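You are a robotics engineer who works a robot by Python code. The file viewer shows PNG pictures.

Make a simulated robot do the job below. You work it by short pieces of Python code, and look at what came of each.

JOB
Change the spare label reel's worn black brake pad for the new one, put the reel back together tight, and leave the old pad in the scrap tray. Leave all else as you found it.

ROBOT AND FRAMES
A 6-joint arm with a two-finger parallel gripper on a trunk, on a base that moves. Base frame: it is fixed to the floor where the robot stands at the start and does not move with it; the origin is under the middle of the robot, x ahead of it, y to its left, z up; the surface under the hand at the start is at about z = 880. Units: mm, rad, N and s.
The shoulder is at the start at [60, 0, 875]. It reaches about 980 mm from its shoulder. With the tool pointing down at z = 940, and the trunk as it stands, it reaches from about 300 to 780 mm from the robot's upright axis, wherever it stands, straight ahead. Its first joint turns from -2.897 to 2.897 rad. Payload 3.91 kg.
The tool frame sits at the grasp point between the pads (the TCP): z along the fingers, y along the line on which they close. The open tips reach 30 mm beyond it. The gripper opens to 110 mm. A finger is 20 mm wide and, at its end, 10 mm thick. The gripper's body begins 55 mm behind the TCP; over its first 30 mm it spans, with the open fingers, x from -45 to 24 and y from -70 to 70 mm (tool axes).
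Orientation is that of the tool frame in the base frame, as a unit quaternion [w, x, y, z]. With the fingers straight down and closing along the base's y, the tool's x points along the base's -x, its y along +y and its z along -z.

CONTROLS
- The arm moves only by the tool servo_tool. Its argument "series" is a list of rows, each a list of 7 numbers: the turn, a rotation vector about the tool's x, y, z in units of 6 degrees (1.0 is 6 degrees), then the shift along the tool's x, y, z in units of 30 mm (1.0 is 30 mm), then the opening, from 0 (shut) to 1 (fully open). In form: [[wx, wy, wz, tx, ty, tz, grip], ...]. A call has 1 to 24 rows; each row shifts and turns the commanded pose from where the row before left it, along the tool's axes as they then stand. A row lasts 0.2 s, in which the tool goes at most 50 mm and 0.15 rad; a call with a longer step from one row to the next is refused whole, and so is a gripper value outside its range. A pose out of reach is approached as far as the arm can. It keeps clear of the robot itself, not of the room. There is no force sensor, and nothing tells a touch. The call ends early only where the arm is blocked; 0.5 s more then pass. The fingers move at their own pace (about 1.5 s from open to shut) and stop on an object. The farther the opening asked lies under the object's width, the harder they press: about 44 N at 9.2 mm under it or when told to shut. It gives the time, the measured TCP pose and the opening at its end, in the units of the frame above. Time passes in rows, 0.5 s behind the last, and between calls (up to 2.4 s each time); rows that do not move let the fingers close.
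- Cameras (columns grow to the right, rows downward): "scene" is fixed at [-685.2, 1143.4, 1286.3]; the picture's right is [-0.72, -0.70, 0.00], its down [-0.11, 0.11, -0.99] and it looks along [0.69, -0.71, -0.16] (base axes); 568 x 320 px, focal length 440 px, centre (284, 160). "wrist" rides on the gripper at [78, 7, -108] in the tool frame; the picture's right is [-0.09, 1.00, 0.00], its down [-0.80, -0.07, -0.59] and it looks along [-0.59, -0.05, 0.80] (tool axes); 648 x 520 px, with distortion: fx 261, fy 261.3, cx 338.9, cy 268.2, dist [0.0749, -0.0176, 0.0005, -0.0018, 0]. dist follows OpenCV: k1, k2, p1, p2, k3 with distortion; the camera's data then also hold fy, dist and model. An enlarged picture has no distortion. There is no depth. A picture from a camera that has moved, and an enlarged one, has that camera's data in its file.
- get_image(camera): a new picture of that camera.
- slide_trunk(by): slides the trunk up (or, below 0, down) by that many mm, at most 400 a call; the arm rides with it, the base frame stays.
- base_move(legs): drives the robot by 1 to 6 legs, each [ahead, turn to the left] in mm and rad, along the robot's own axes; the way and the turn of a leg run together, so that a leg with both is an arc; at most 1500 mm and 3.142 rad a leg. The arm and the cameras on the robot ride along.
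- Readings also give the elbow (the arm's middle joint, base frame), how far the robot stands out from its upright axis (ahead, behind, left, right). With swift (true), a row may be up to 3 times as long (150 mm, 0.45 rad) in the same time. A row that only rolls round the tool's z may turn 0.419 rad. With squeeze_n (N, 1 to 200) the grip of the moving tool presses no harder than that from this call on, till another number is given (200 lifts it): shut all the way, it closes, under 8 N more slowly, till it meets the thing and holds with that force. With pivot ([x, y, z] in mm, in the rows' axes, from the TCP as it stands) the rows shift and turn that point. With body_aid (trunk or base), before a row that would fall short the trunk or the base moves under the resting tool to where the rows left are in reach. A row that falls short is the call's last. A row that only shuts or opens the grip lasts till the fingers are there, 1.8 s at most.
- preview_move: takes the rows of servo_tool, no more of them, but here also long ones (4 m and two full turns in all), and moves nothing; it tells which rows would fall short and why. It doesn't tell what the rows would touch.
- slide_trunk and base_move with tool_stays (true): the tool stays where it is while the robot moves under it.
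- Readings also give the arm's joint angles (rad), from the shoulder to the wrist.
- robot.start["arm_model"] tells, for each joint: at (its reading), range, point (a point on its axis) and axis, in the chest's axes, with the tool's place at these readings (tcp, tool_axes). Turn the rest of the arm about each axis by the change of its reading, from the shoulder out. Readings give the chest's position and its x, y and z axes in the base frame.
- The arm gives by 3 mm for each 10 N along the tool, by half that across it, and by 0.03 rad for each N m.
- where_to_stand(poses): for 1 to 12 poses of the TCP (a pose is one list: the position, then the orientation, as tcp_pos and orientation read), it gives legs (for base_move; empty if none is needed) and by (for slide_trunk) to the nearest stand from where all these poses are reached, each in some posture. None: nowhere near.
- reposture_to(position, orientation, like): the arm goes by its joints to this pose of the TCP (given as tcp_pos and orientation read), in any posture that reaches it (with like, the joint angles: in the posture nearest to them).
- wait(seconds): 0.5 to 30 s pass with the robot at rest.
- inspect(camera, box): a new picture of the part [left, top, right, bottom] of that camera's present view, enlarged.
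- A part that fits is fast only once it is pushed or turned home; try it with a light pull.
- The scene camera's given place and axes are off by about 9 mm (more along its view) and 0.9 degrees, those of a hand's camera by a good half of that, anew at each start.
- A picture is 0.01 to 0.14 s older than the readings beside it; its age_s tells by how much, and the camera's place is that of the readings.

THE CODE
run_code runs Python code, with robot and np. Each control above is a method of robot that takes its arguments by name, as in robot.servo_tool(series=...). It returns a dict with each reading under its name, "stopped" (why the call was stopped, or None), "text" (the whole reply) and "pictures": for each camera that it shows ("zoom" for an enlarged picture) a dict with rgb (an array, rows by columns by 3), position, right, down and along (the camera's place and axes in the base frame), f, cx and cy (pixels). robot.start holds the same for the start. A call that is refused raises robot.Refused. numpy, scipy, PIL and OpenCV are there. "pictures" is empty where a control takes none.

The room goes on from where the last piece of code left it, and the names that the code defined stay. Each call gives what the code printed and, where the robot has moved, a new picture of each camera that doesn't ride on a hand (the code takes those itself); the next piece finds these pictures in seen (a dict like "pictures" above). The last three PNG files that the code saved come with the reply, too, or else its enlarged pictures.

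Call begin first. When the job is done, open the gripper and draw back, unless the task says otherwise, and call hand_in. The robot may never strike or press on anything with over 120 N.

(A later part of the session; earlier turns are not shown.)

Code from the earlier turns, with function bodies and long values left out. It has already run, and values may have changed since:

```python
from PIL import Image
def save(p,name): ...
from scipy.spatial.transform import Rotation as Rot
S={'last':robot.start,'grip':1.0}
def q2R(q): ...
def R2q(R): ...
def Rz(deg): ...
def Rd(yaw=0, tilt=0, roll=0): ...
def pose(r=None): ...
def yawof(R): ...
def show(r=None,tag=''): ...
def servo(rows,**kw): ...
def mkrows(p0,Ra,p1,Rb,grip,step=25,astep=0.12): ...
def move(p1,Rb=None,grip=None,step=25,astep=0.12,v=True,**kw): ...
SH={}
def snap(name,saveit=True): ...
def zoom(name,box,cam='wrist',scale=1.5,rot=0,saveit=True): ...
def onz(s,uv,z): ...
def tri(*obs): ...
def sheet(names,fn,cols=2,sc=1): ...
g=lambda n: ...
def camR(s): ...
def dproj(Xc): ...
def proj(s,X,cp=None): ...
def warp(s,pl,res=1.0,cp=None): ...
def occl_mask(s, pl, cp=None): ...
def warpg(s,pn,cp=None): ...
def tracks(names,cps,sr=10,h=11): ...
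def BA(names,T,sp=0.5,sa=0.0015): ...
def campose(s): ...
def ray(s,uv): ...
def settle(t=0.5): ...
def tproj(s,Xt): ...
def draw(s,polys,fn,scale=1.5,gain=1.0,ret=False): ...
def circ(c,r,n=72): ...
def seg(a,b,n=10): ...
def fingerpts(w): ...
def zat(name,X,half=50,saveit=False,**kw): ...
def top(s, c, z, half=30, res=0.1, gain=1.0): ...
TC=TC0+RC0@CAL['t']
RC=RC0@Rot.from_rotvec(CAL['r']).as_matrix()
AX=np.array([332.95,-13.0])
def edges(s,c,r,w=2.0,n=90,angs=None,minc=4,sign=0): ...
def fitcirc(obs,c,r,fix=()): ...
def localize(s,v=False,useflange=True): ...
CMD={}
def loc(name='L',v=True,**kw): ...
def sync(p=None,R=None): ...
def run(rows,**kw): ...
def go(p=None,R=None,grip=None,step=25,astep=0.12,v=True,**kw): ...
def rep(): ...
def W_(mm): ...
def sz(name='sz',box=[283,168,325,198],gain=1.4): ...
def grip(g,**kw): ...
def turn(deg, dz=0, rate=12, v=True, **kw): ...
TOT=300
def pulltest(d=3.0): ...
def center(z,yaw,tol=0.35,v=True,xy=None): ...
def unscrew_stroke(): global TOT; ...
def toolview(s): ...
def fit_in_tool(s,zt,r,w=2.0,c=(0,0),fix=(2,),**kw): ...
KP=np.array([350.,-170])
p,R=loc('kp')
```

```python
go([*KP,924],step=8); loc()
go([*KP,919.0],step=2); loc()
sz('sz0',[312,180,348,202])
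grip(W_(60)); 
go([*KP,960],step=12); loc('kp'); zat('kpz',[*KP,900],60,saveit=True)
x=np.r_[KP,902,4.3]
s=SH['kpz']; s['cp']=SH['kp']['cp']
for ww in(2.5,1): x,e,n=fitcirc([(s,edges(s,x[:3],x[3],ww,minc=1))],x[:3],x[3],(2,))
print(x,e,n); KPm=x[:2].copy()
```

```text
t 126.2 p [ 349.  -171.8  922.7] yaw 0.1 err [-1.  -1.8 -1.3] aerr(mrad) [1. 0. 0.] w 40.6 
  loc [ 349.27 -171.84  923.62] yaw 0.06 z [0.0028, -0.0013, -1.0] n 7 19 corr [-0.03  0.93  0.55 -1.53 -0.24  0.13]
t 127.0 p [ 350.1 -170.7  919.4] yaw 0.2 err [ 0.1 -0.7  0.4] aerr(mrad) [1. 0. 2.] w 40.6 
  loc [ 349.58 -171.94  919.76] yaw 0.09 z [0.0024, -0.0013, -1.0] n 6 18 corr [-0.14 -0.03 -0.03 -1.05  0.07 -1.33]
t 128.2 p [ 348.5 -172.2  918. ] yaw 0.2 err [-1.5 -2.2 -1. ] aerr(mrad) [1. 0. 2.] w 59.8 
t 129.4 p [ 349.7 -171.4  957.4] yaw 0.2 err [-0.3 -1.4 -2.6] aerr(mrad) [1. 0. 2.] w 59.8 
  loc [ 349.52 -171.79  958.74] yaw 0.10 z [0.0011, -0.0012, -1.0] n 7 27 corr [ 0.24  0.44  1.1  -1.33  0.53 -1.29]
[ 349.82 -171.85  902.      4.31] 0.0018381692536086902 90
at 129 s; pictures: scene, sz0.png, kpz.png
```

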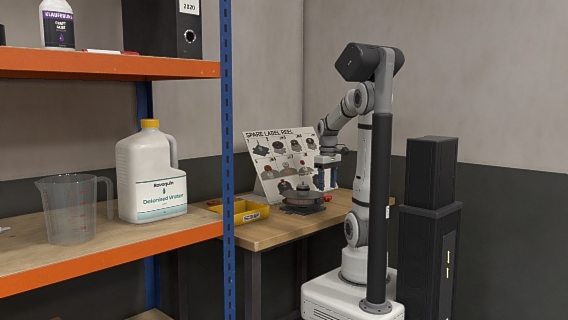

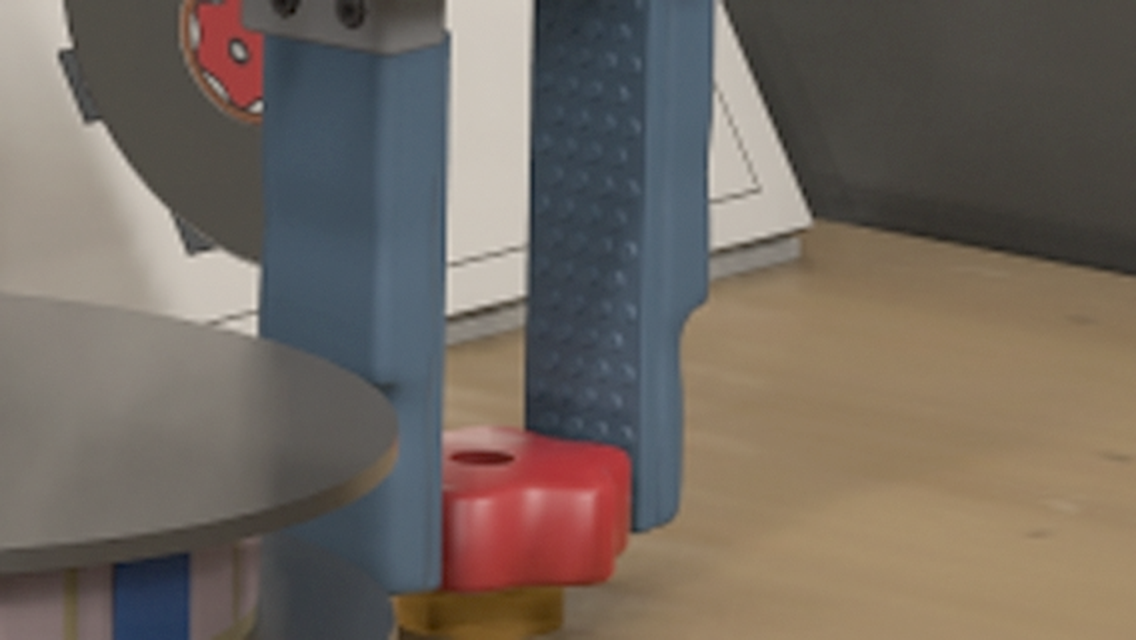

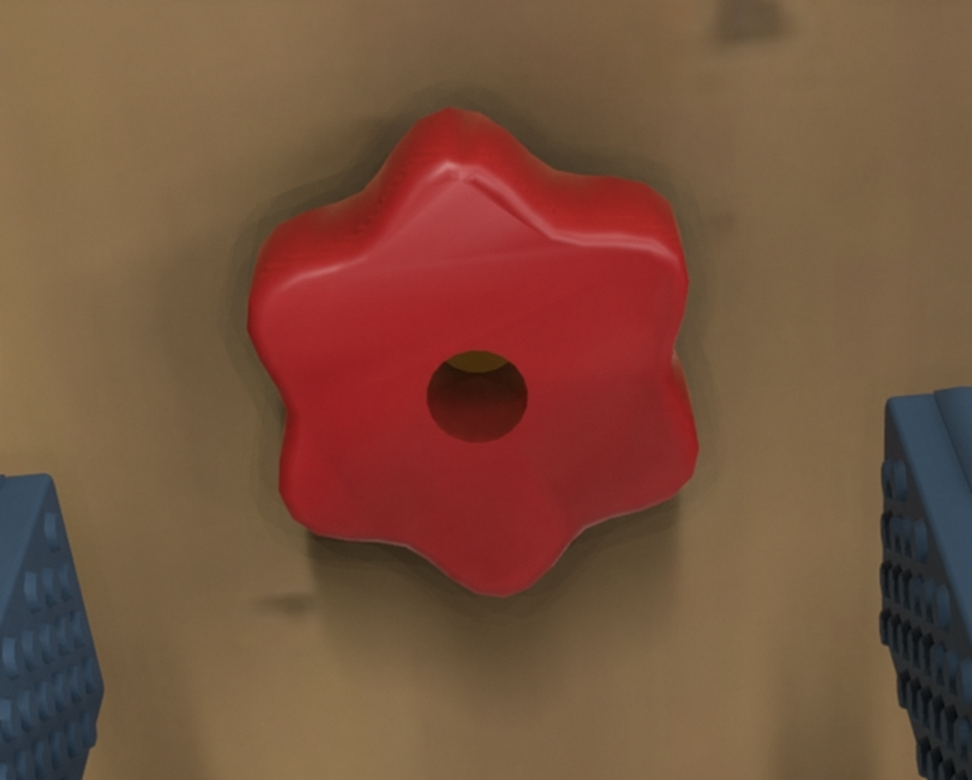

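```python
sync()
go([*KP,1045],step=25); go([*AX,1045],Rd(-45),grip=W_(58)); settle()
center(1030,-45); 
loc('w0'); zat('w0z',[*AX,970],60,saveit=True); s=SH['w0z']; s['cp']=SH['w0']['cp']
for r_,w_ in((21,1.5),(6.2,1.0)):
    x=np.r_[AX,970.2,r_]
    for ww in(w_,w_/2): x,e,n=fitcirc([(s,edges(s,x[:3],x[3],ww,minc=1.5))],x[:3],x[3],(2,))
    print(x,e,n)
go([*AX,1000],step=10); center(1000,-45); go([*AX,992.8],step=4); loc(); sz()
```

```text
t 130.6 p [ 350.1 -169.6 1045.7] yaw 0.2 err [0.1 0.4 0.7] aerr(mrad) [ 1. -1.  2.] w 59.8 
t 132.5 p [ 334.9  -12.9 1045.4] yaw -45.2 err [1.95 0.1  0.4 ] aerr(mrad) [ 3.  3. -3.] w 58.3 
   center err [ 2.41 -0.46 15.28] [ 6.4  2.1 -0.2] cmd-true [-2.41  0.46 -0.28]
   center err [-0.53 -0.54 -0.68] [-6.7  2.6  0.2] cmd-true [0.53 0.54 0.68]
   center err [-0.72  0.8   0.55] [-2.8 -4.5  0.3] cmd-true [ 0.72 -0.8  -0.55]
  loc [ 333.13  -13.38 1029.44] yaw -44.98 z [-0.0022, 0.0052, -1.0] n 4 72 corr [-0.26 -0.16 -0.52  0.36  0.24 -0.24]
[333.41 -13.19 970.2   20.95] 0.025006532995378805 90
[333.41 -13.19 970.2    6.42] 0.002863849006215169 72
t 135.7 p [ 331.2  -12.9 1000.4] yaw -45.0 err [-1.75  0.1   0.4 ] aerr(mrad) [ 4.  0. -0.] w 58.3 
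   center err [-1.01 -0.79  0.63] [4.6 0.9 1. ] cmd-true [ 1.01  0.79 -0.63]
   center err [-0.3   0.06  0.53] [3.8 0.5 1.6] cmd-true [ 0.3  -0.06 -0.53]
   center err [ 0.54 -0.41 -0.68] [-6.9  1.7  1.4] cmd-true [-0.54  0.41  0.68]
t 138.0 p [332.1 -12.4 993.7] yaw -44.9 err [-0.85  0.6   0.9 ] aerr(mrad) [5. 2. 1.] w 58.3 
  loc [333.49 -12.34 993.09] yaw -44.94 z [-0.0017, 0.0054, -1.0] n 4 63 corr [ 0.41 -0.49 -0.18  0.25 -0.35  0.03]
at 138 s; pictures: scene, w0z.png, sz.png
```

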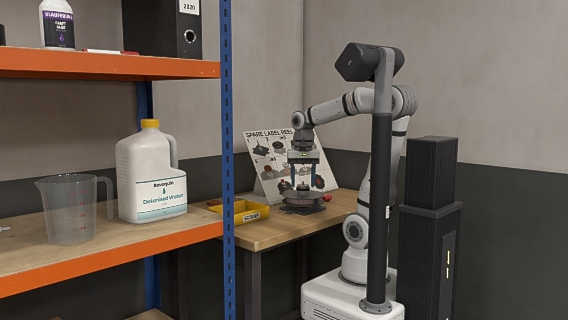

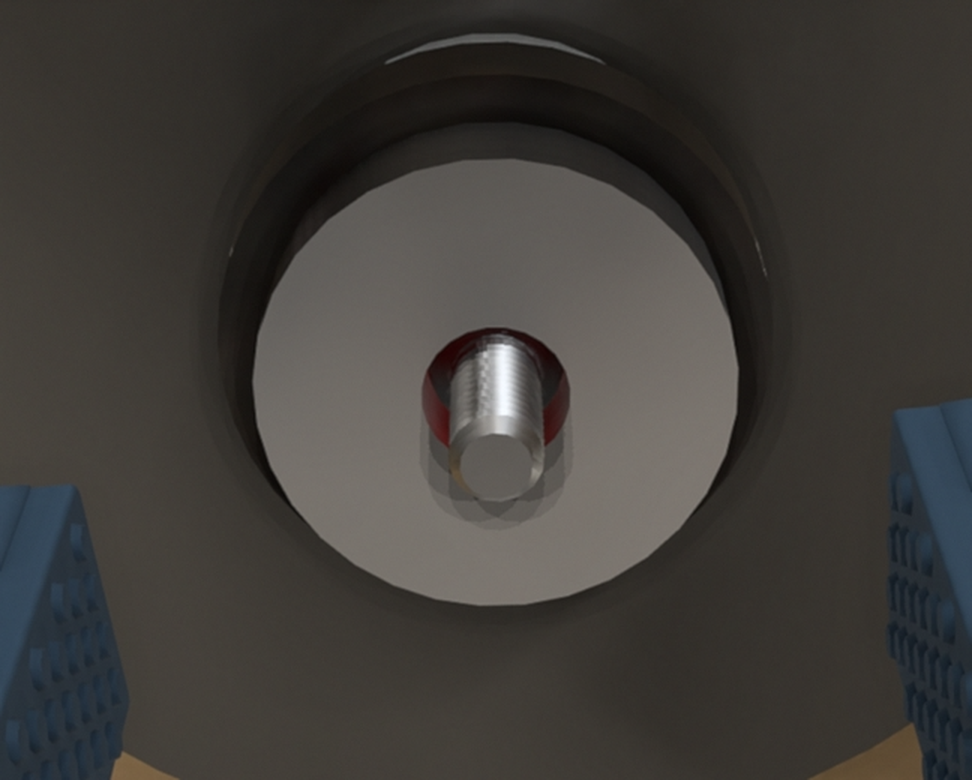

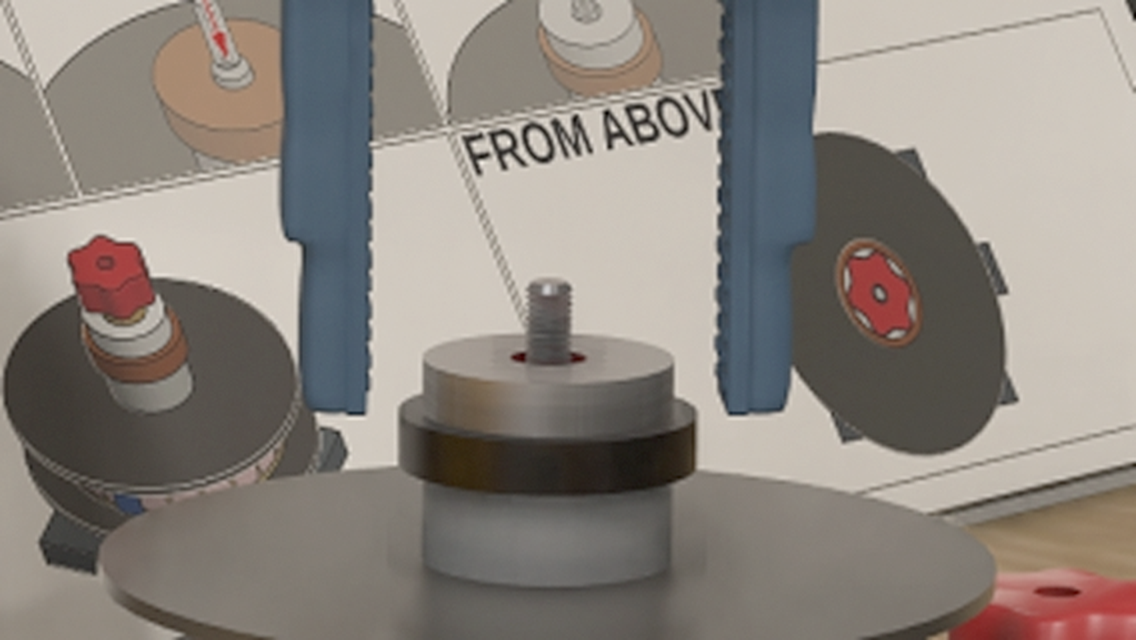

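```python
go(CMD['p']+[-0.35,-0.4,-0.3],v=False)
grip(W_(46)); grip(W_(30)); loc('w1'); zat('w1z',[*AX,970],70)
Pg=SH['w1']['P']; ZW=Pg[2]-970.2; print('washer top below tcp',ZW, fit_in_tool(SH['w1z'],ZW,6.4,1.5,minc=1))
go(CMD['p']+[0,0,10],step=3); loc(); sz('sz0')
go(CMD['p']+[0,0,35],step=7); loc(); sz()
zat('w2z',[*AX,1005],70,saveit=True);print(fit_in_tool(SH['w2z'],ZW,6.4,1.5,minc=1))
```

```text
t 139.5 p [332.  -12.4 993.6] yaw -44.9 err [-0.6  1.   1.1] aerr(mrad) [5. 2. 1.] w 46.2 
t 140.8 p [331.8 -12.5 993.5] yaw -44.9 err [-0.8  0.9  1. ] aerr(mrad) [5. 2. 1.] w 40.1 
  loc [333.26 -12.45 992.85] yaw -44.98 z [-0.0021, 0.005, -1.0] n 3 61 corr [ 0.51 -0.42 -0.23  0.04 -0.12 -0.59]
washer top below tcp 22.648705123556965 (array([-0.64,  0.02, 22.65,  6.42]), np.float64(0.022), 80)
t 142.0 p [ 331.9  -11.2 1002.4] yaw -44.9 err [-0.7  2.2 -0.1] aerr(mrad) [5. 2. 1.] w 40.1 
  loc [ 333.19  -12.36 1001.87] yaw -44.93 z [-0.001, 0.0049, -1.0] n 4 63 corr [ 0.87 -0.8  -0.58  0.07 -0.62 -0.11]
t 143.5 p [ 332.7  -12.2 1036.8] yaw -44.9 err [ 0.1  1.2 -0.7] aerr(mrad) [5. 2. 1.] w 40.1 
  loc [ 333.28  -12.47 1036.66] yaw -44.92 z [-0.002, 0.0062, -1.0] n 6 70 corr [ 0.42  0.38 -0.3   0.65 -0.36 -0.15]
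(array([-0.63,  0.03, 22.65,  6.44]), np.float64(0.004), 90)
at 143 s; pictures: scene, sz0.png, sz.png, w2z.png
```

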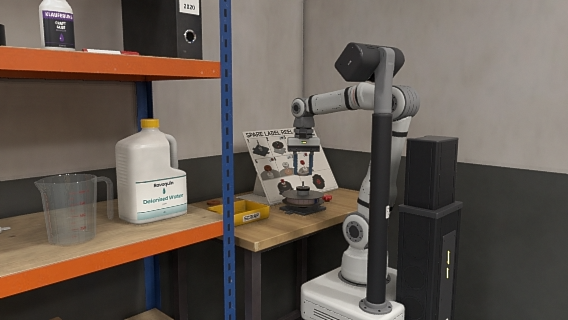

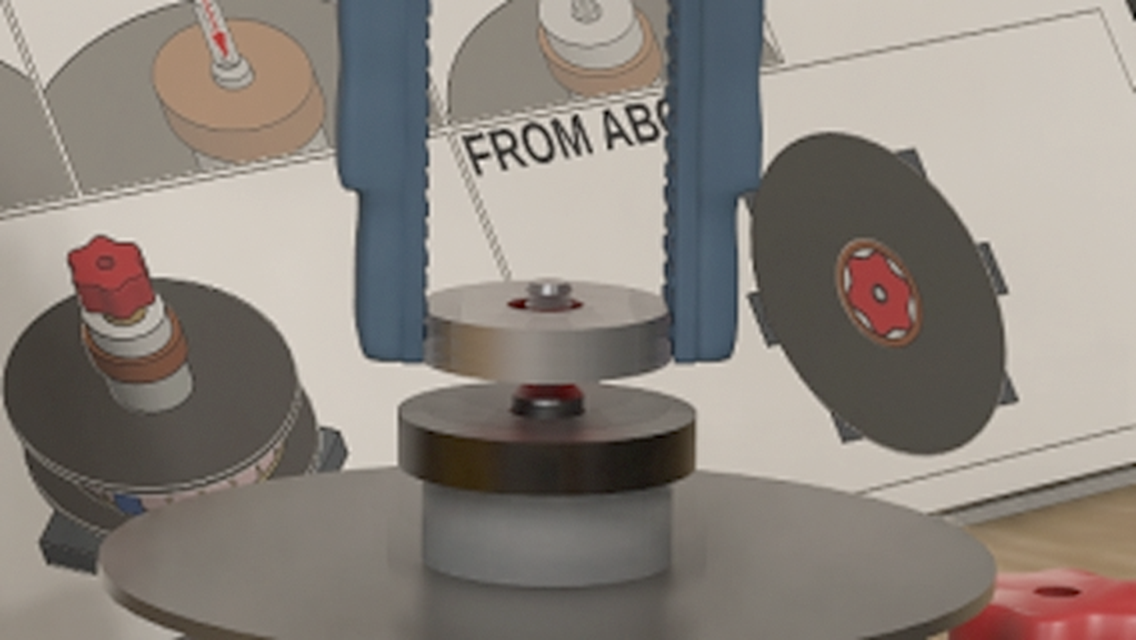

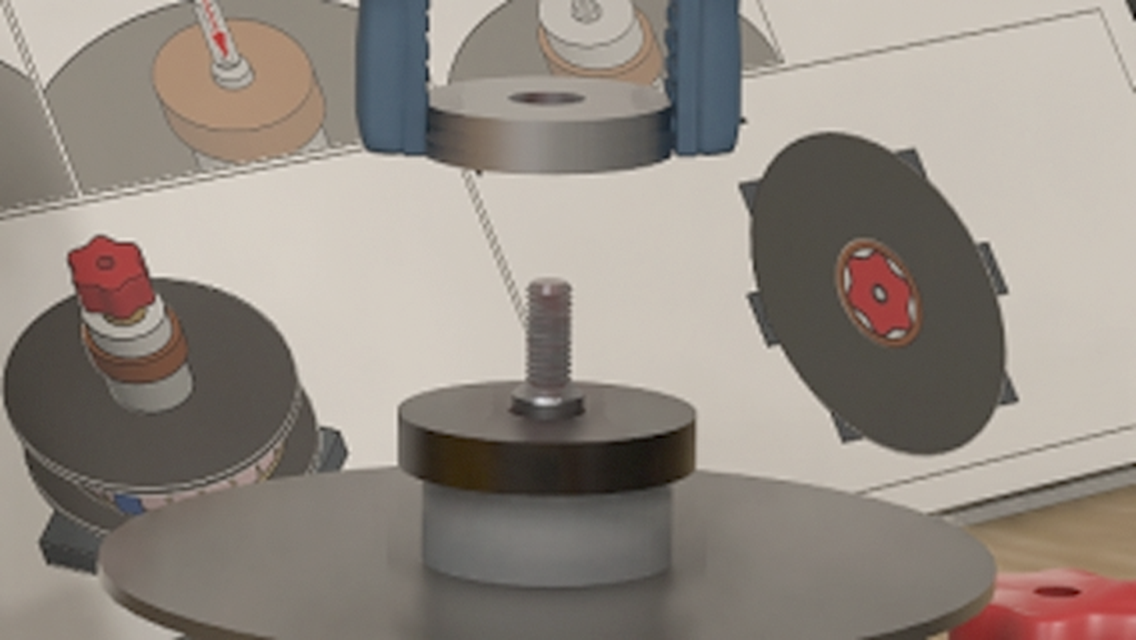

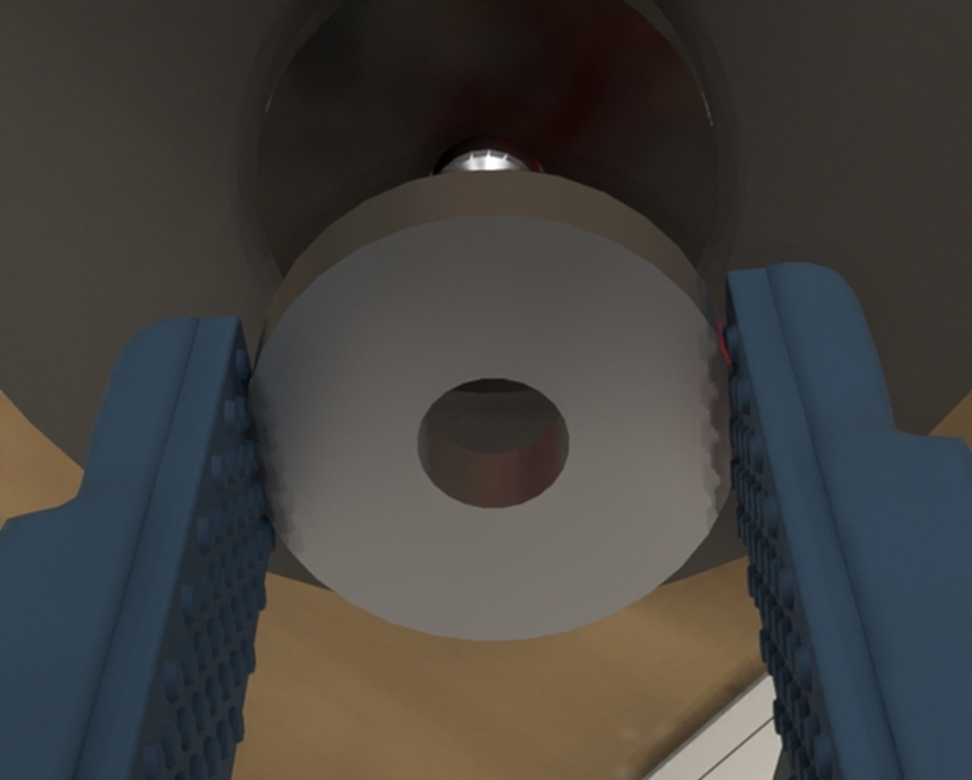

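```python
SH['washref']=SH['w2z']
WP=np.array([350.,-260])
go([*AX,1045],v=False)
go([*WP,1045],Rd(0)); go([*WP,940],step=20); settle(); p,R=loc('wp',useflange=False)
CMD['p']=CMD['p']+0.7*(p-CMD['p'])
go([*WP,917],step=8); p,R=loc('wp',useflange=False)
go(CMD['p']+[0,0,911.2-p[2]],step=2); loc('wp',useflange=False)
Image.fromarray(SH['wp']['rgb']).save('w.png')
sz('sz0',[322,180,358,202])
```

```text
t 146.6 p [ 348.8 -257.1 1044.9] yaw -0.3 err [-1.2  2.9 -0.1] aerr(mrad) [ 4. -2. -6.] w 40.1 
t 148.4 p [ 350.8 -255.7  938.1] yaw -0.3 err [ 0.8  4.3 -1.9] aerr(mrad) [ 4. -2. -6.] w 40.1 
  loc [ 350.15 -257.35  938.02] yaw -0.45 z [0.0003, 0.0023, -1.0] n 3 0 corr [-0.3  -0.34 -0.24 -0.67  0.68 -0.75]
t 149.8 p [ 348.9 -261.9  917.4] yaw -0.3 err [-1.1 -1.9  0.4] aerr(mrad) [ 4. -2. -6.] w 39.8 
  loc [ 349.33 -260.73  916.27] yaw -0.39 z [0.0016, 0.0059, -1.0] n 1 0 corr [ 0.18  1.17 -0.37  0.76 -0.06  0.16]
t 150.8 p [ 349.1 -260.9  911.7] yaw -0.3 err [-0.9  -0.9  -0.23] aerr(mrad) [ 2. -2. -6.] w 39.8 
  loc [ 349.51 -260.79  912.13] yaw -0.38 z [0.0023, 0.0039, -1.0] n 1 0 corr [ 0.17  0.72 -0.22  0.45 -0.07  0.11]
at 151 s; pictures: scene, w.png, sz0.png
```

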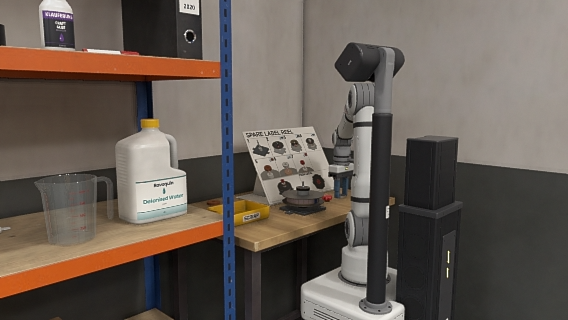

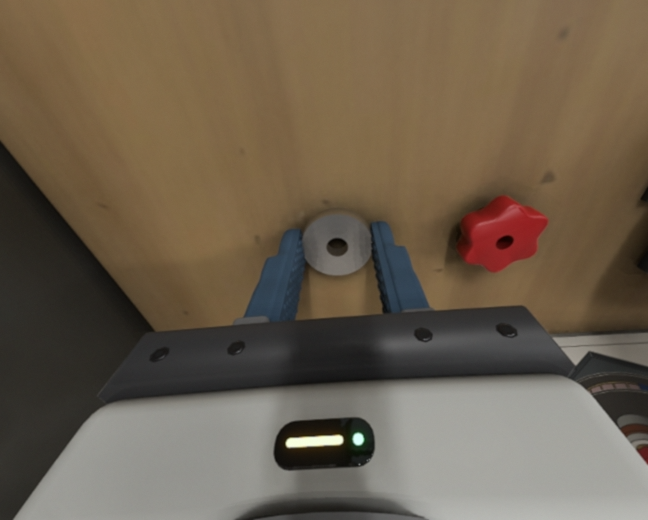

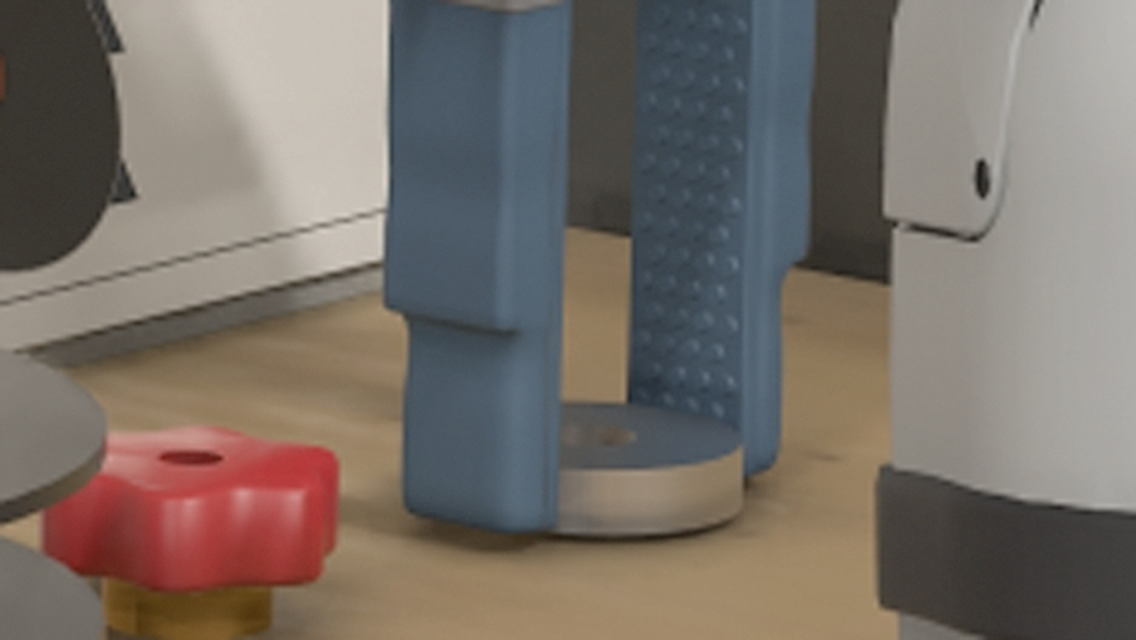

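```python
go(CMD['p']+[0,0,-0.7],v=False); grip(W_(62))
go(CMD['p']+[0,0,40],step=10); loc('wp',useflange=False); s=zat('wpz',[*WP,888],60,saveit=True); s['cp']=SH['wp']['cp']
x=np.r_[WP,888.8,6.4]
for ww in(2.5,1): x,e,n=fitcirc([(s,edges(s,x[:3],x[3],ww,minc=1))],x[:3],x[3],(2,))
print(x,e,n); WPm=x[:2].copy()
def nudge(target,yaw,gain=0.6,n=3,tol=0.3,v=True,xyonly=False,**kw):
    for k in range(n):
        p,R=loc(v=False,**kw); e=p-np.array(target); ea=Rot.from_matrix(R@Rd(yaw).T).as_rotvec()
        if v: print('   err',e,np.round(ea*1000,1))
        if xyonly: e[2]=0
        if np.abs(e).max()<tol: break
        g=gain if np.abs(e).max()<1.5 else 0.85
        CMD['p']=np.array(target)+g*e+(0 if not xyonly else np.array([0,0,CMD['p'][2]-target[2]]))
        tgt=np.array(target,float)
        if xyonly: tgt[2]=CMD['p'][2]
        go(tgt,v=False)
go([*WP,1045]); go([*AX,1045],Rd(-45),grip=W_(66)); go([*AX,1000],step=12); settle()
p,R=loc(); CMD['R']=Rot.from_rotvec(0.5*Rot.from_matrix(R@CMD['R'].T).as_rotvec()).as_matrix()@CMD['R']; go(R=Rd(-45),v=False)
nudge([*AX,1000],-45); go([*AX,982],step=5); loc(); sz()
```

```text
t 152.6 p [ 350.6 -259.1  912.3] yaw 0.2 err [0.6  0.9  1.07] aerr(mrad) [ 4. -2.  4.] w 62.1 
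t 153.8 p [ 347.8 -260.3  951.8] yaw 0.2 err [-2.2  -0.3   0.57] aerr(mrad) [ 4. -2.  4.] w 62.1 
  loc [ 348.51 -259.62  952.43] yaw 0.15 z [0.0025, 0.0041, -1.0] n 3 0 corr [ 0.87  1.08  0.6   0.97 -0.39  0.34]
[ 350.92 -259.62  888.8     6.4 ] 0.0028242529244963954 90
t 155.1 p [ 348.7 -262.  1045.4] yaw 0.2 err [-1.3 -2.   0.4] aerr(mrad) [ 4. -2.  4.] w 62.1 
t 157.8 p [ 332.5  -12.5 1043.8] yaw -45.0 err [-0.45  0.5  -1.2 ] aerr(mrad) [-2.  1. -0.] w 65.8 
t 159.0 p [ 333.5  -13.7 1001.1] yaw -45.0 err [ 0.55 -0.7   1.1 ] aerr(mrad) [ 0.  0. -0.] w 65.8 
  loc [ 333.7   -14.02 1001.53] yaw -45.07 z [-0.0009, -0.0001, -1.0] n 3 67 corr [ 0.29 -0.13  0.25 -0.18  0.19 -0.29]
   err [ 0.74 -1.04  1.59] [-0.   0.8 -1.4]
   err [-0.1  -0.35 -0.5 ] [ 0.1  0.1 -0.9]
   err [-0.03 -0.37 -0.59] [ 0.3 -0.1 -0.6]
t 162.3 p [332.5 -12.7 982.5] yaw -45.0 err [-0.45  0.3   0.5 ] aerr(mrad) [ 0. -0. -0.] w 65.8 
  loc [333.12 -12.89 982.56] yaw -45.08 z [-0.0001, 0.0001, -1.0] n 3 56 corr [ 0.22 -0.37 -0.36 -0.24  0.42 -0.58]
at 162 s; pictures: scene, wpz.png, sz.png
```

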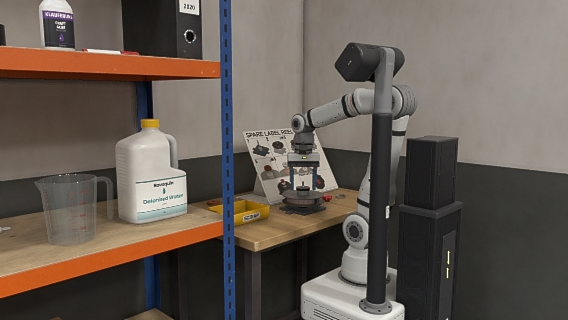

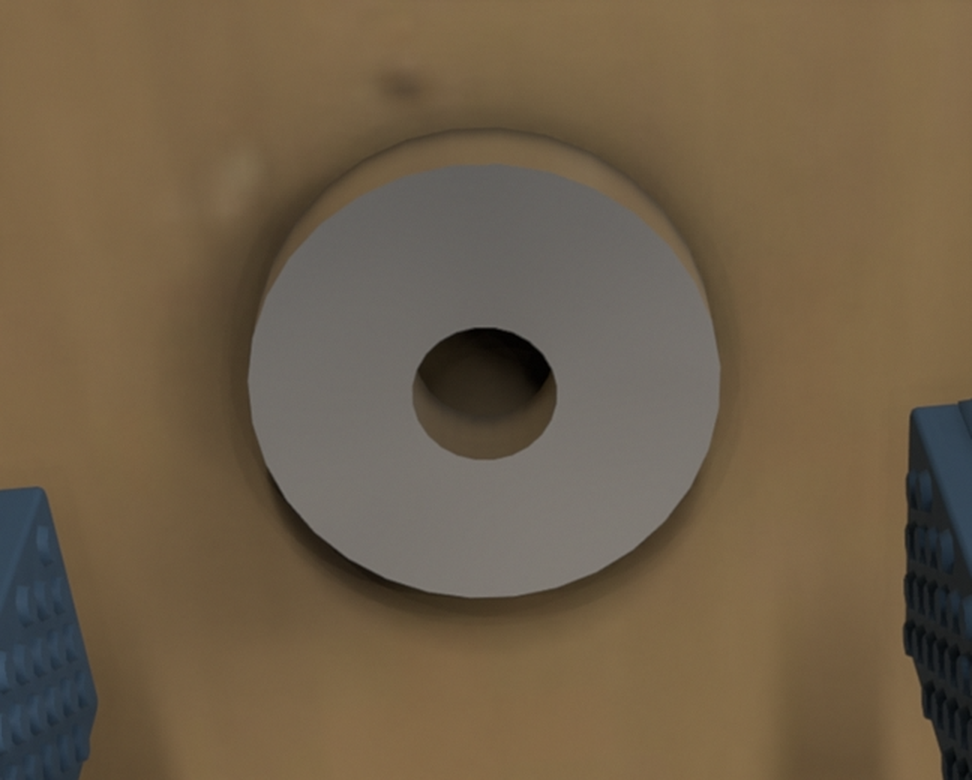

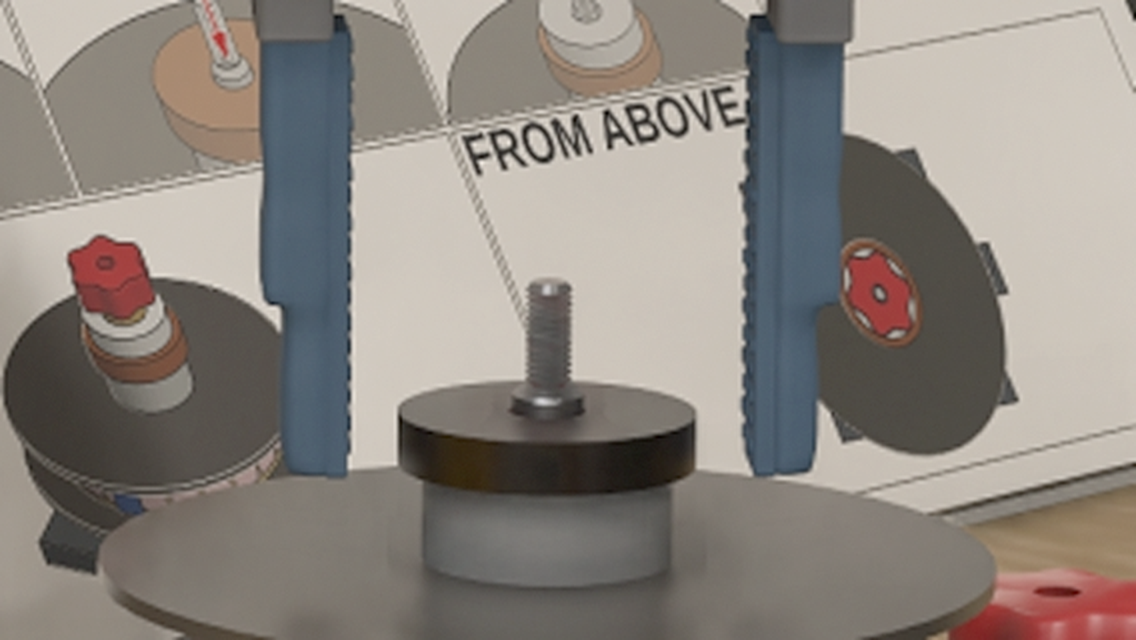

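```python
grip(W_(54)); grip(W_(38)); loc('p1'); zat('p1z',[*AX,961],70)
ZP=SH['p1']['P'][2]-961.1; print('pad top below tcp',ZP, fit_in_tool(SH['p1z'],ZP,6.4,1.5,minc=0.5),fit_in_tool(SH['p1z'],ZP,25,1.5,minc=0.5))
go(CMD['p']+[0,0,5],step=2); loc(); sz('sz0')
go(CMD['p']+[0,0,12],step=3); loc()
go(CMD['p']+[0,0,40],step=7); loc(); sz()
zat('p2z',[*AX,1005],70,saveit=True);
```

```text
t 163.6 p [332.5 -12.6 982.4] yaw -45.0 err [-0.45  0.4   0.4 ] aerr(mrad) [ 0. -0. -0.] w 54.1 
t 164.7 p [332.5 -12.6 982.3] yaw -45.0 err [-0.45  0.4   0.3 ] aerr(mrad) [ 0. -0. -0.] w 47.9 
  loc [333.03 -12.79 982.36] yaw -45.07 z [-0.0001, 0.0002, -1.0] n 3 56 corr [ 0.14 -0.39 -0.34 -0.07  0.58 -0.56]
pad top below tcp 21.25742917348623 (array([-0.49,  0.01, 21.26,  6.53]), np.float64(0.053), 77) (array([-0.41,  0.01, 21.26, 24.93]), np.float64(0.05), 86)
t 165.6 p [332.8 -12.3 987.2] yaw -45.0 err [-0.15  0.7   0.2 ] aerr(mrad) [ 0. -0. -0.] w 47.9 
  loc [332.91 -12.75 986.84] yaw -45.06 z [-0.0013, 0.0003, -1.0] n 4 59 corr [-0.32 -0.47  0.06  0.19  0.27 -0.52]
t 166.7 p [332.3 -12.3 998.8] yaw -45.0 err [-0.65  0.7  -0.2 ] aerr(mrad) [-1. -2. -0.] w 47.9 
  loc [332.82 -12.64 999.45] yaw -45.05 z [-0.0, -0.0006, -1.0] n 3 58 corr [ 0.73 -0.21  0.22  0.36 -0.39 -0.51]
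t 168.3 p [ 332.4  -11.3 1039.7] yaw -45.0 err [-0.55  1.7   0.7 ] aerr(mrad) [ 0. -0. -0.] w 47.9 
  loc [ 332.3   -12.14 1039.35] yaw -45.07 z [-0.0009, -0.0005, -1.0] n 5 68 corr [-0.02 -0.4  -0.26 -0.06  0.5  -0.61]
at 168 s; pictures: scene, sz0.png, sz.png, p2z.png
```

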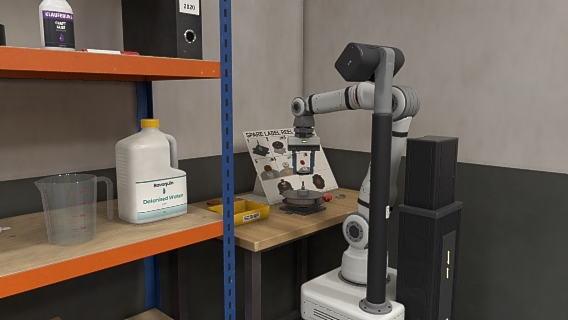

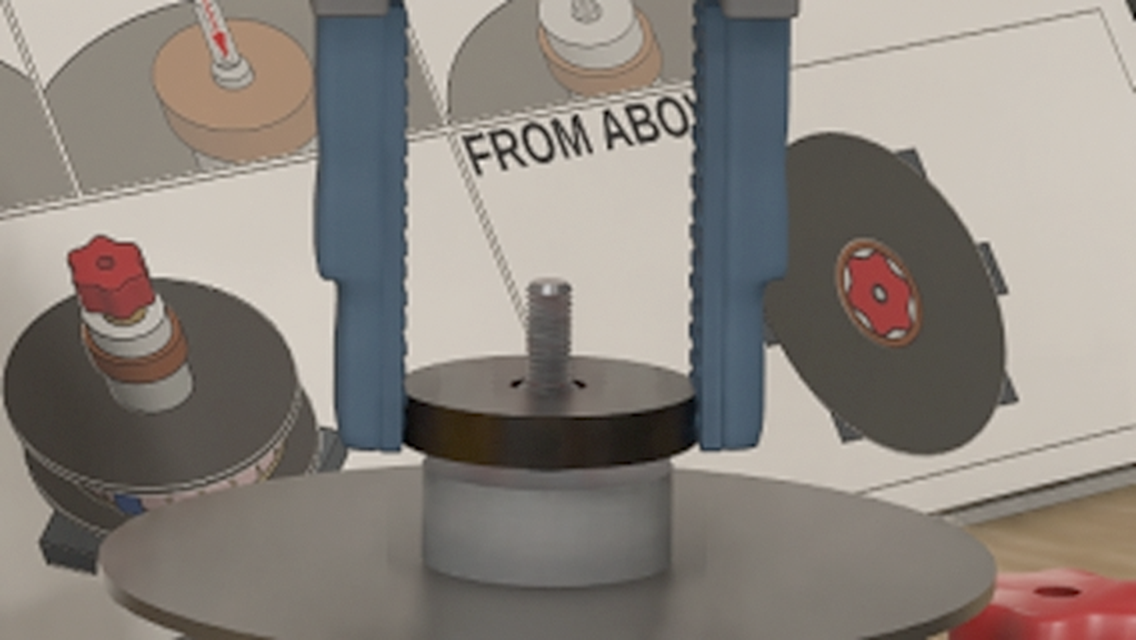

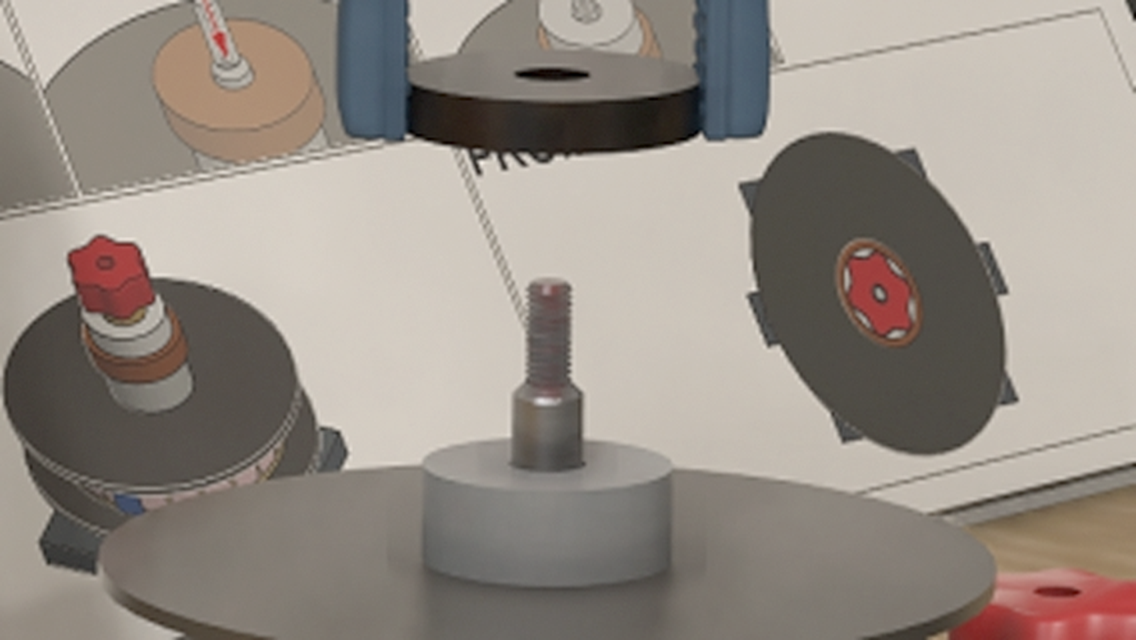

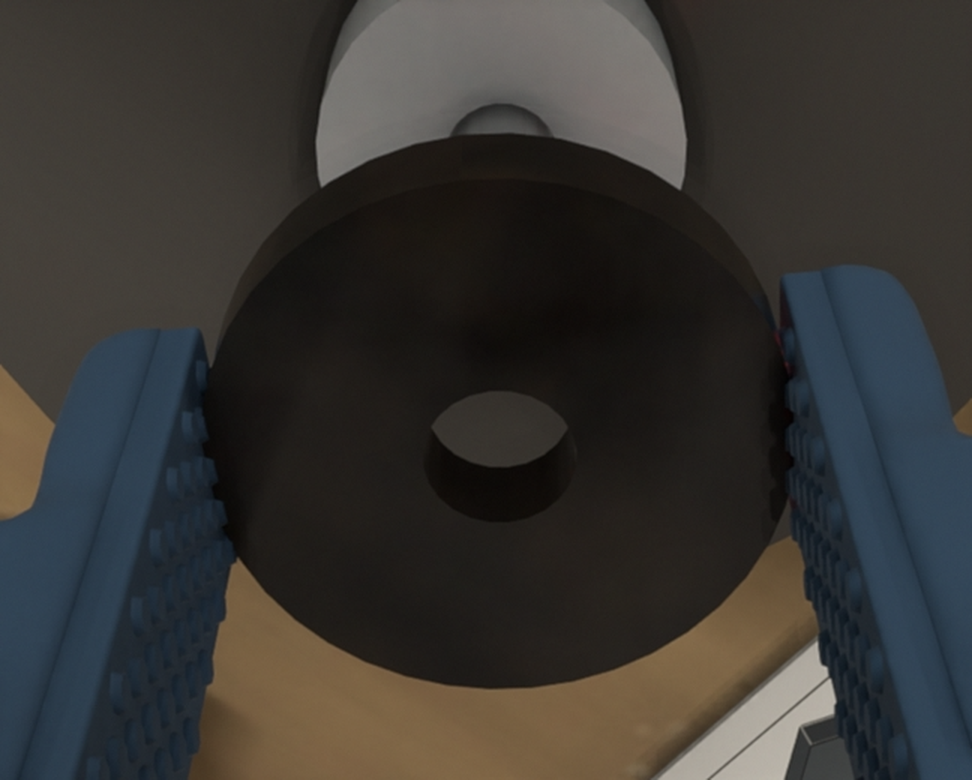

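```python
go([*AX,1050],v=False); go([395,120,1050],Rd(0)); go([405,205,1020]); settle(); loc('tr',useflange=False); Image.fromarray(SH['tr']['rgb']).save('w.png')
print(tri((SH['v0'],(424,112)),(SH['v1'],(434,194)),(SH['c5'],(511,146)),(SH['c9'],(503,222))))
print(onz(SH['v1'],[(445,79),(617,61),(565,184),(434,194)],920))
sz('sz0',[195,170,285,235])
```

```text
t 170.7 p [ 394.7  122.6 1050.4] yaw 0.2 err [-0.3  2.6  0.4] aerr(mrad) [-2. -2.  4.] w 47.9 
t 172.0 p [ 404.   207.5 1020.9] yaw 0.1 err [-1.   2.5  0.9] aerr(mrad) [-4. -2.  2.] w 47.9 
  loc [ 404.75  206.32 1019.55] yaw 0.13 z [0.0004, -0.0038, -1.0] n 18 0 corr [ 0.14 -0.54 -0.85 -1.17  1.88  0.19]
(array([466.61, 139.87, 916.42]), [0.53, 0.56, 1.4, 2.26])
[[339.43 133.57 920.  ]
 [345.57 305.32 920.  ]
 [471.87 306.88 920.  ]
 [465.73 138.69 920.  ]]
at 173 s; pictures: scene, w.png, sz0.png
```

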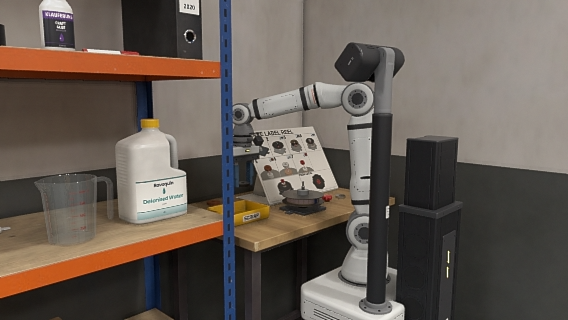

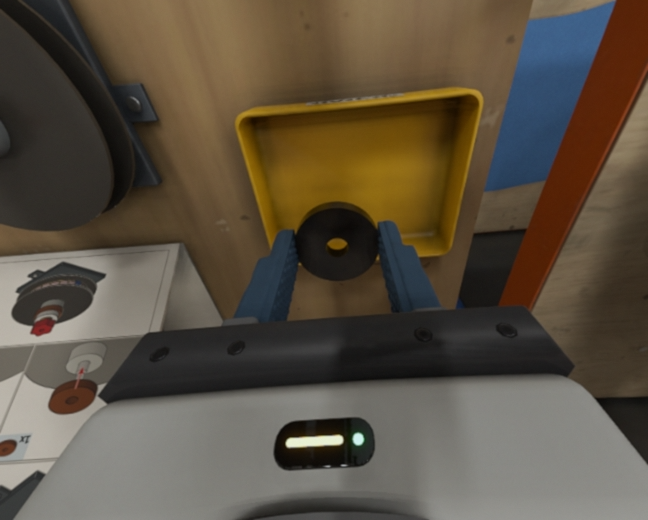

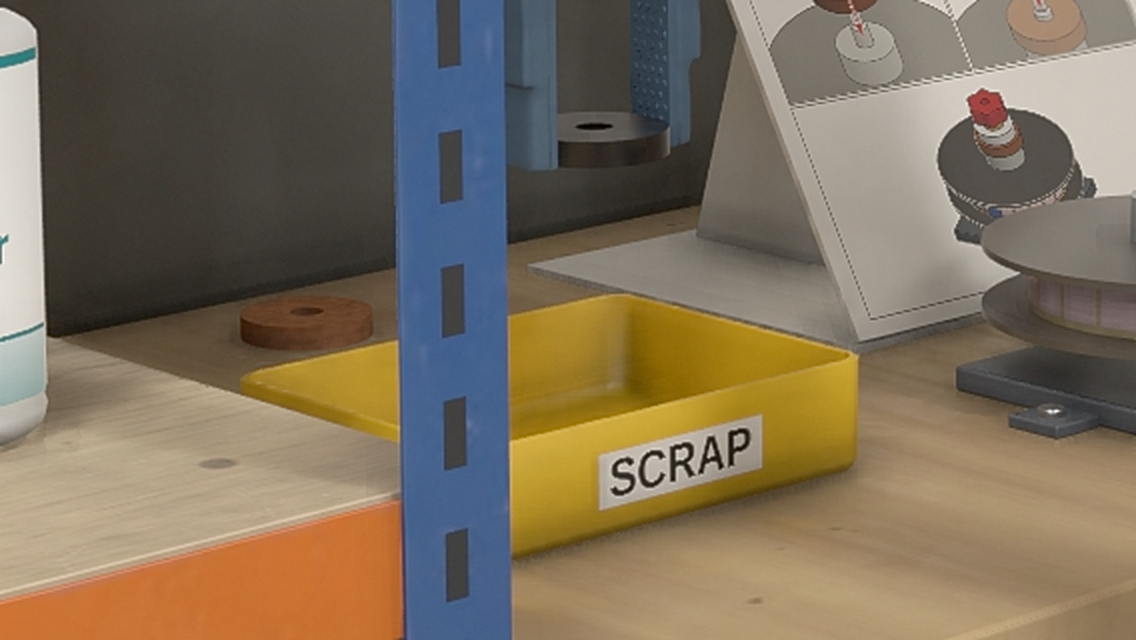

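```python
go([405,210,925],step=15); p,R=loc('tr',useflange=False)
go(CMD['p']+[0,0,913.3-p[2]],step=3); loc('tr',useflange=False); Image.fromarray(SH['tr']['rgb']).save('w0.png')
grip(W_(68)); go([405,210,1010],step=15); loc('tr',useflange=False); Image.fromarray(SH['tr']['rgb']).save('w.png')
print(tri((SH['c4'],(66,101)),(SH['c6'],(623,147)),(SH['c9'],(551,297)),(SH['c3'],(177,252)),(SH['c10'],(450,200)),(SH['v0'],(422,224))))
```

```text
t 174.3 p [405.2 210.2 924.4] yaw 0.1 err [ 0.2  0.2 -0.6] aerr(mrad) [-4. -2.  2.] w 47.9 
  loc [405.93 210.48 925.15] yaw 0.14 z [0.0019, -0.0034, -1.0] n 0 0 corr [0. 0. 0. 0. 0. 0.]
t 175.6 p [404.5 212.3 913.4] yaw 0.1 err [-0.5   2.3   0.25] aerr(mrad) [-4. -2.  2.] w 47.9 
  loc [404.79 212.04 913.93] yaw 0.10 z [0.0016, -0.0033, -1.0] n 0 0 corr [0. 0. 0. 0. 0. 0.]
t 177.0 p [404.6 212.3 913.4] yaw 0.1 err [-0.4   2.3   0.25] aerr(mrad) [-2. -2.  2.] w 67.9 
t 178.9 p [ 405.4  210.7 1009.8] yaw 0.1 err [ 0.4  0.7 -0.2] aerr(mrad) [-2. -2.  2.] w 67.9 
  loc [ 406.26  209.66 1009.83] yaw 0.11 z [0.0006, -0.0041, -1.0] n 16 0 corr [ 0.53 -0.9   0.07 -1.65  1.02 -0.17]
(array([629.07, 161.63, 884.54]), [0.53, 0.79, 0.64, 0.53, 0.75, 0.63])
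at 179 s; pictures: scene, w0.png, w.png
```

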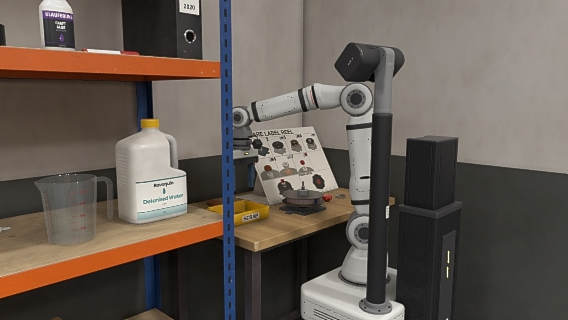

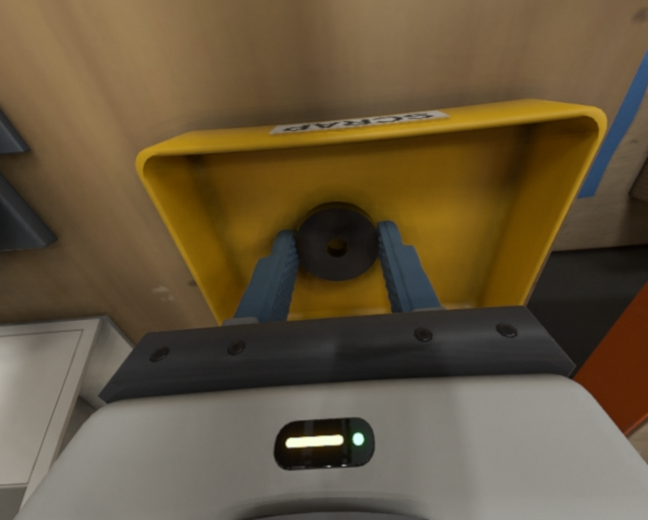

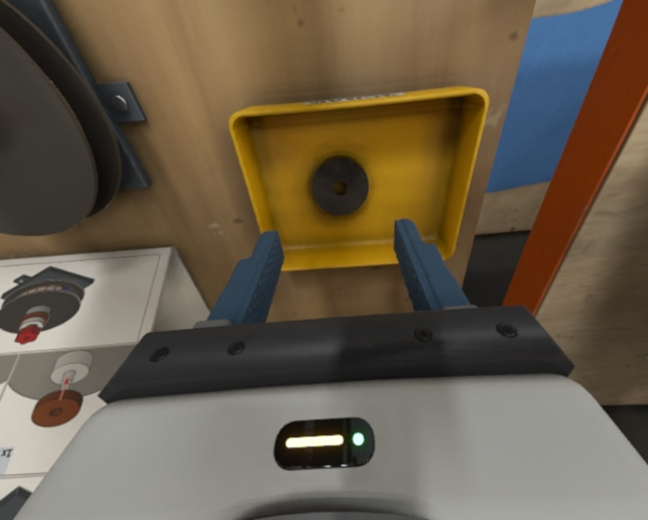

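```python
A_=[];b_=[]
for n,uv in [('v0',(610,324)),('c1',(610,413)),('c5',(610,331)),('c10',(530,302)),('v1',(600,371)),('tr',(620,405))]:
    o,d=ray(SH[n],uv);d=d[0];nn=np.array([d[2],-d[0]]);nn/=np.linalg.norm(nn);A_.append(nn);b_.append(nn@o[[0,2]])
sol=np.linalg.lstsq(np.array(A_),np.array(b_),rcond=None);print('wall x,z',sol[0],np.array(A_)@sol[0]-b_)
NP=np.array([629.,161.6])
go([560,165,1010],grip=W_(75)); settle(); loc('n0',useflange=False); Image.fromarray(SH['n0']['rgb']).save('w.png')
s=zat('n0z',[*NP,888],45,saveit=True); s['cp']=SH['n0']['cp']
print(S['last']['text'])
```

```text
wall x,z [ 727.05 1015.93] [  8.14  18.8   18.5   17.62  15.68 -78.31]
t 180.8 p [ 560.   165.8 1009.3] yaw 0.1 err [-0.   0.8 -0.7] aerr(mrad) [-2. -0.  2.] w 74.7 
  loc [ 559.95  165.21 1009.83] yaw 0.12 z [0.0019, -0.0038, -1.0] n 11 0 corr [-0.67 -0.3   0.03 -0.36 -0.23 -0.03]
time_s: 181.3
tcp_pos: [560.1, 166.0, 1009.0]
orientation: [0.001, -0.001, 1.0, -0.002]
width: 74.7
joint angles: [-0.321, 0.304, 0.0, 1.45, -0.003, 1.388, 0.319]
elbow: [207.6, 52.1, 1244.0]
trunk travel left (down, up): [-300.0, 310.0]
robot x, y, heading: [0.3, -2.3, -0.0]
stands out: [609.0, 260.0, 263.0, 263.0]
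chest position: [-0.3, 0.9, 875.4]
chest axes: [[1.0, 0.0, -0.0001], [0.0, 1.0, -0.0001], [0.0001, 0.0001, 1.0]]
at 181 s; pictures: scene, w.png, n0z.png
```

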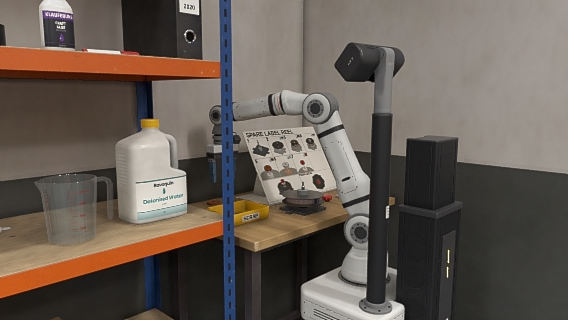

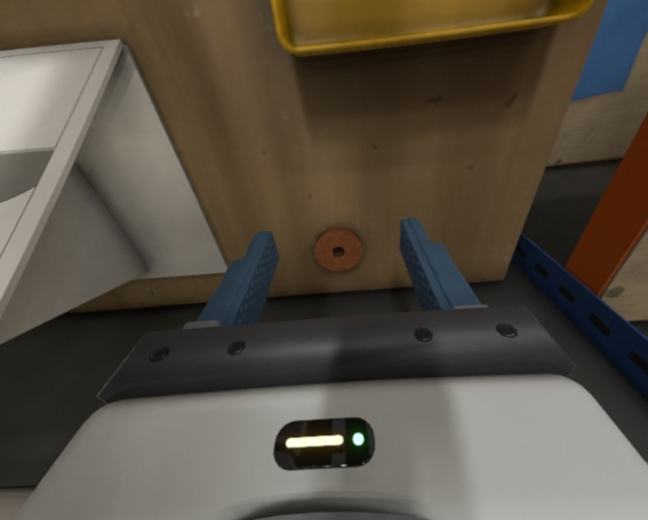

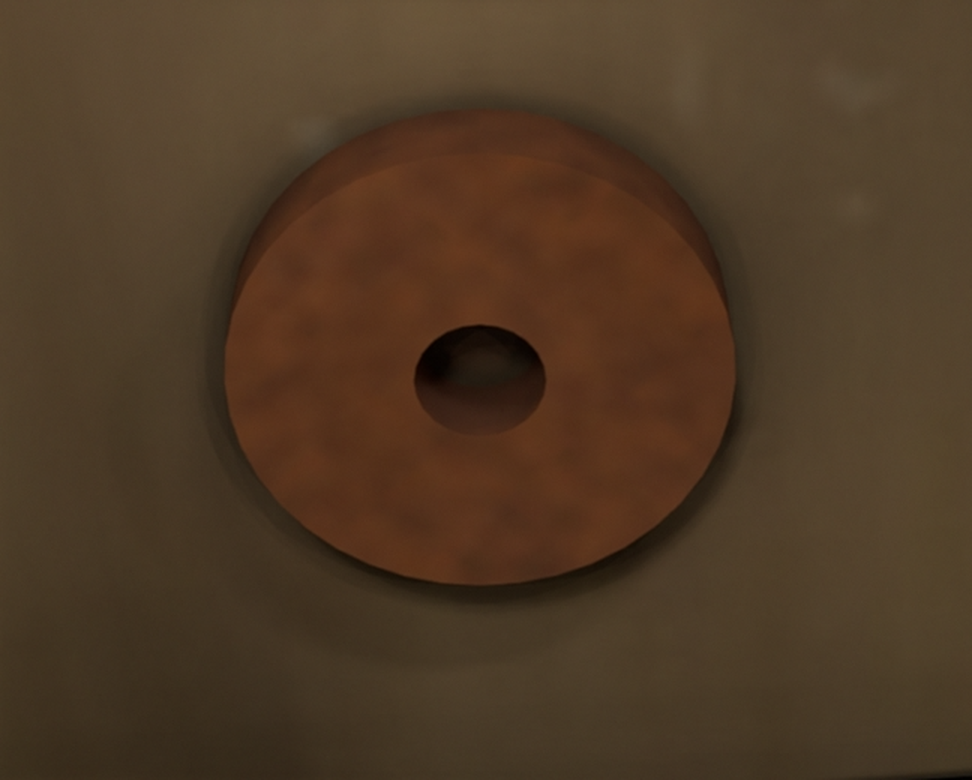

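```python
sol=np.linalg.lstsq(np.array(A_[:5]),np.array(b_[:5]),rcond=None);print('wall x,z',sol[0],np.array(A_[:5])@sol[0]-b_[:5])
def fitworld(s,c,z,r,w=2.5,minc=1):
    x=np.r_[c,z,r]
    for ww in(w,1): x,e,n=fitcirc([(s,edges(s,x[:3],x[3],ww,minc=minc))],x[:3],x[3],(2,))
    return x,round(e,3),n
print(fitworld(SH['n0z'],[627,161.6],888.8,6.4)); NP=fitworld(SH['n0z'],[627,161.6],888.8,6.4)[0][:2]
if sol[0][0]>760:
    go([*NP,950],step=15); settle(); loc('n1',useflange=False); Image.fromarray(SH['n1']['rgb']).save('w.png')
    s=zat('n1z',[*NP,888],60,saveit=True); s['cp']=SH['n1']['cp']
    print(fitworld(s,NP,888.8,6.4),fitworld(s,NP,888.8,25))
```

```text
wall x,z [ 708.35 1043.21] [-1.44  1.48  0.41 -2.14  1.66]
(array([627.19, 159.75, 888.8 ,   6.41]), np.float64(0.004), 90)
at 181 s; pictures: none, as the robot has not moved
```

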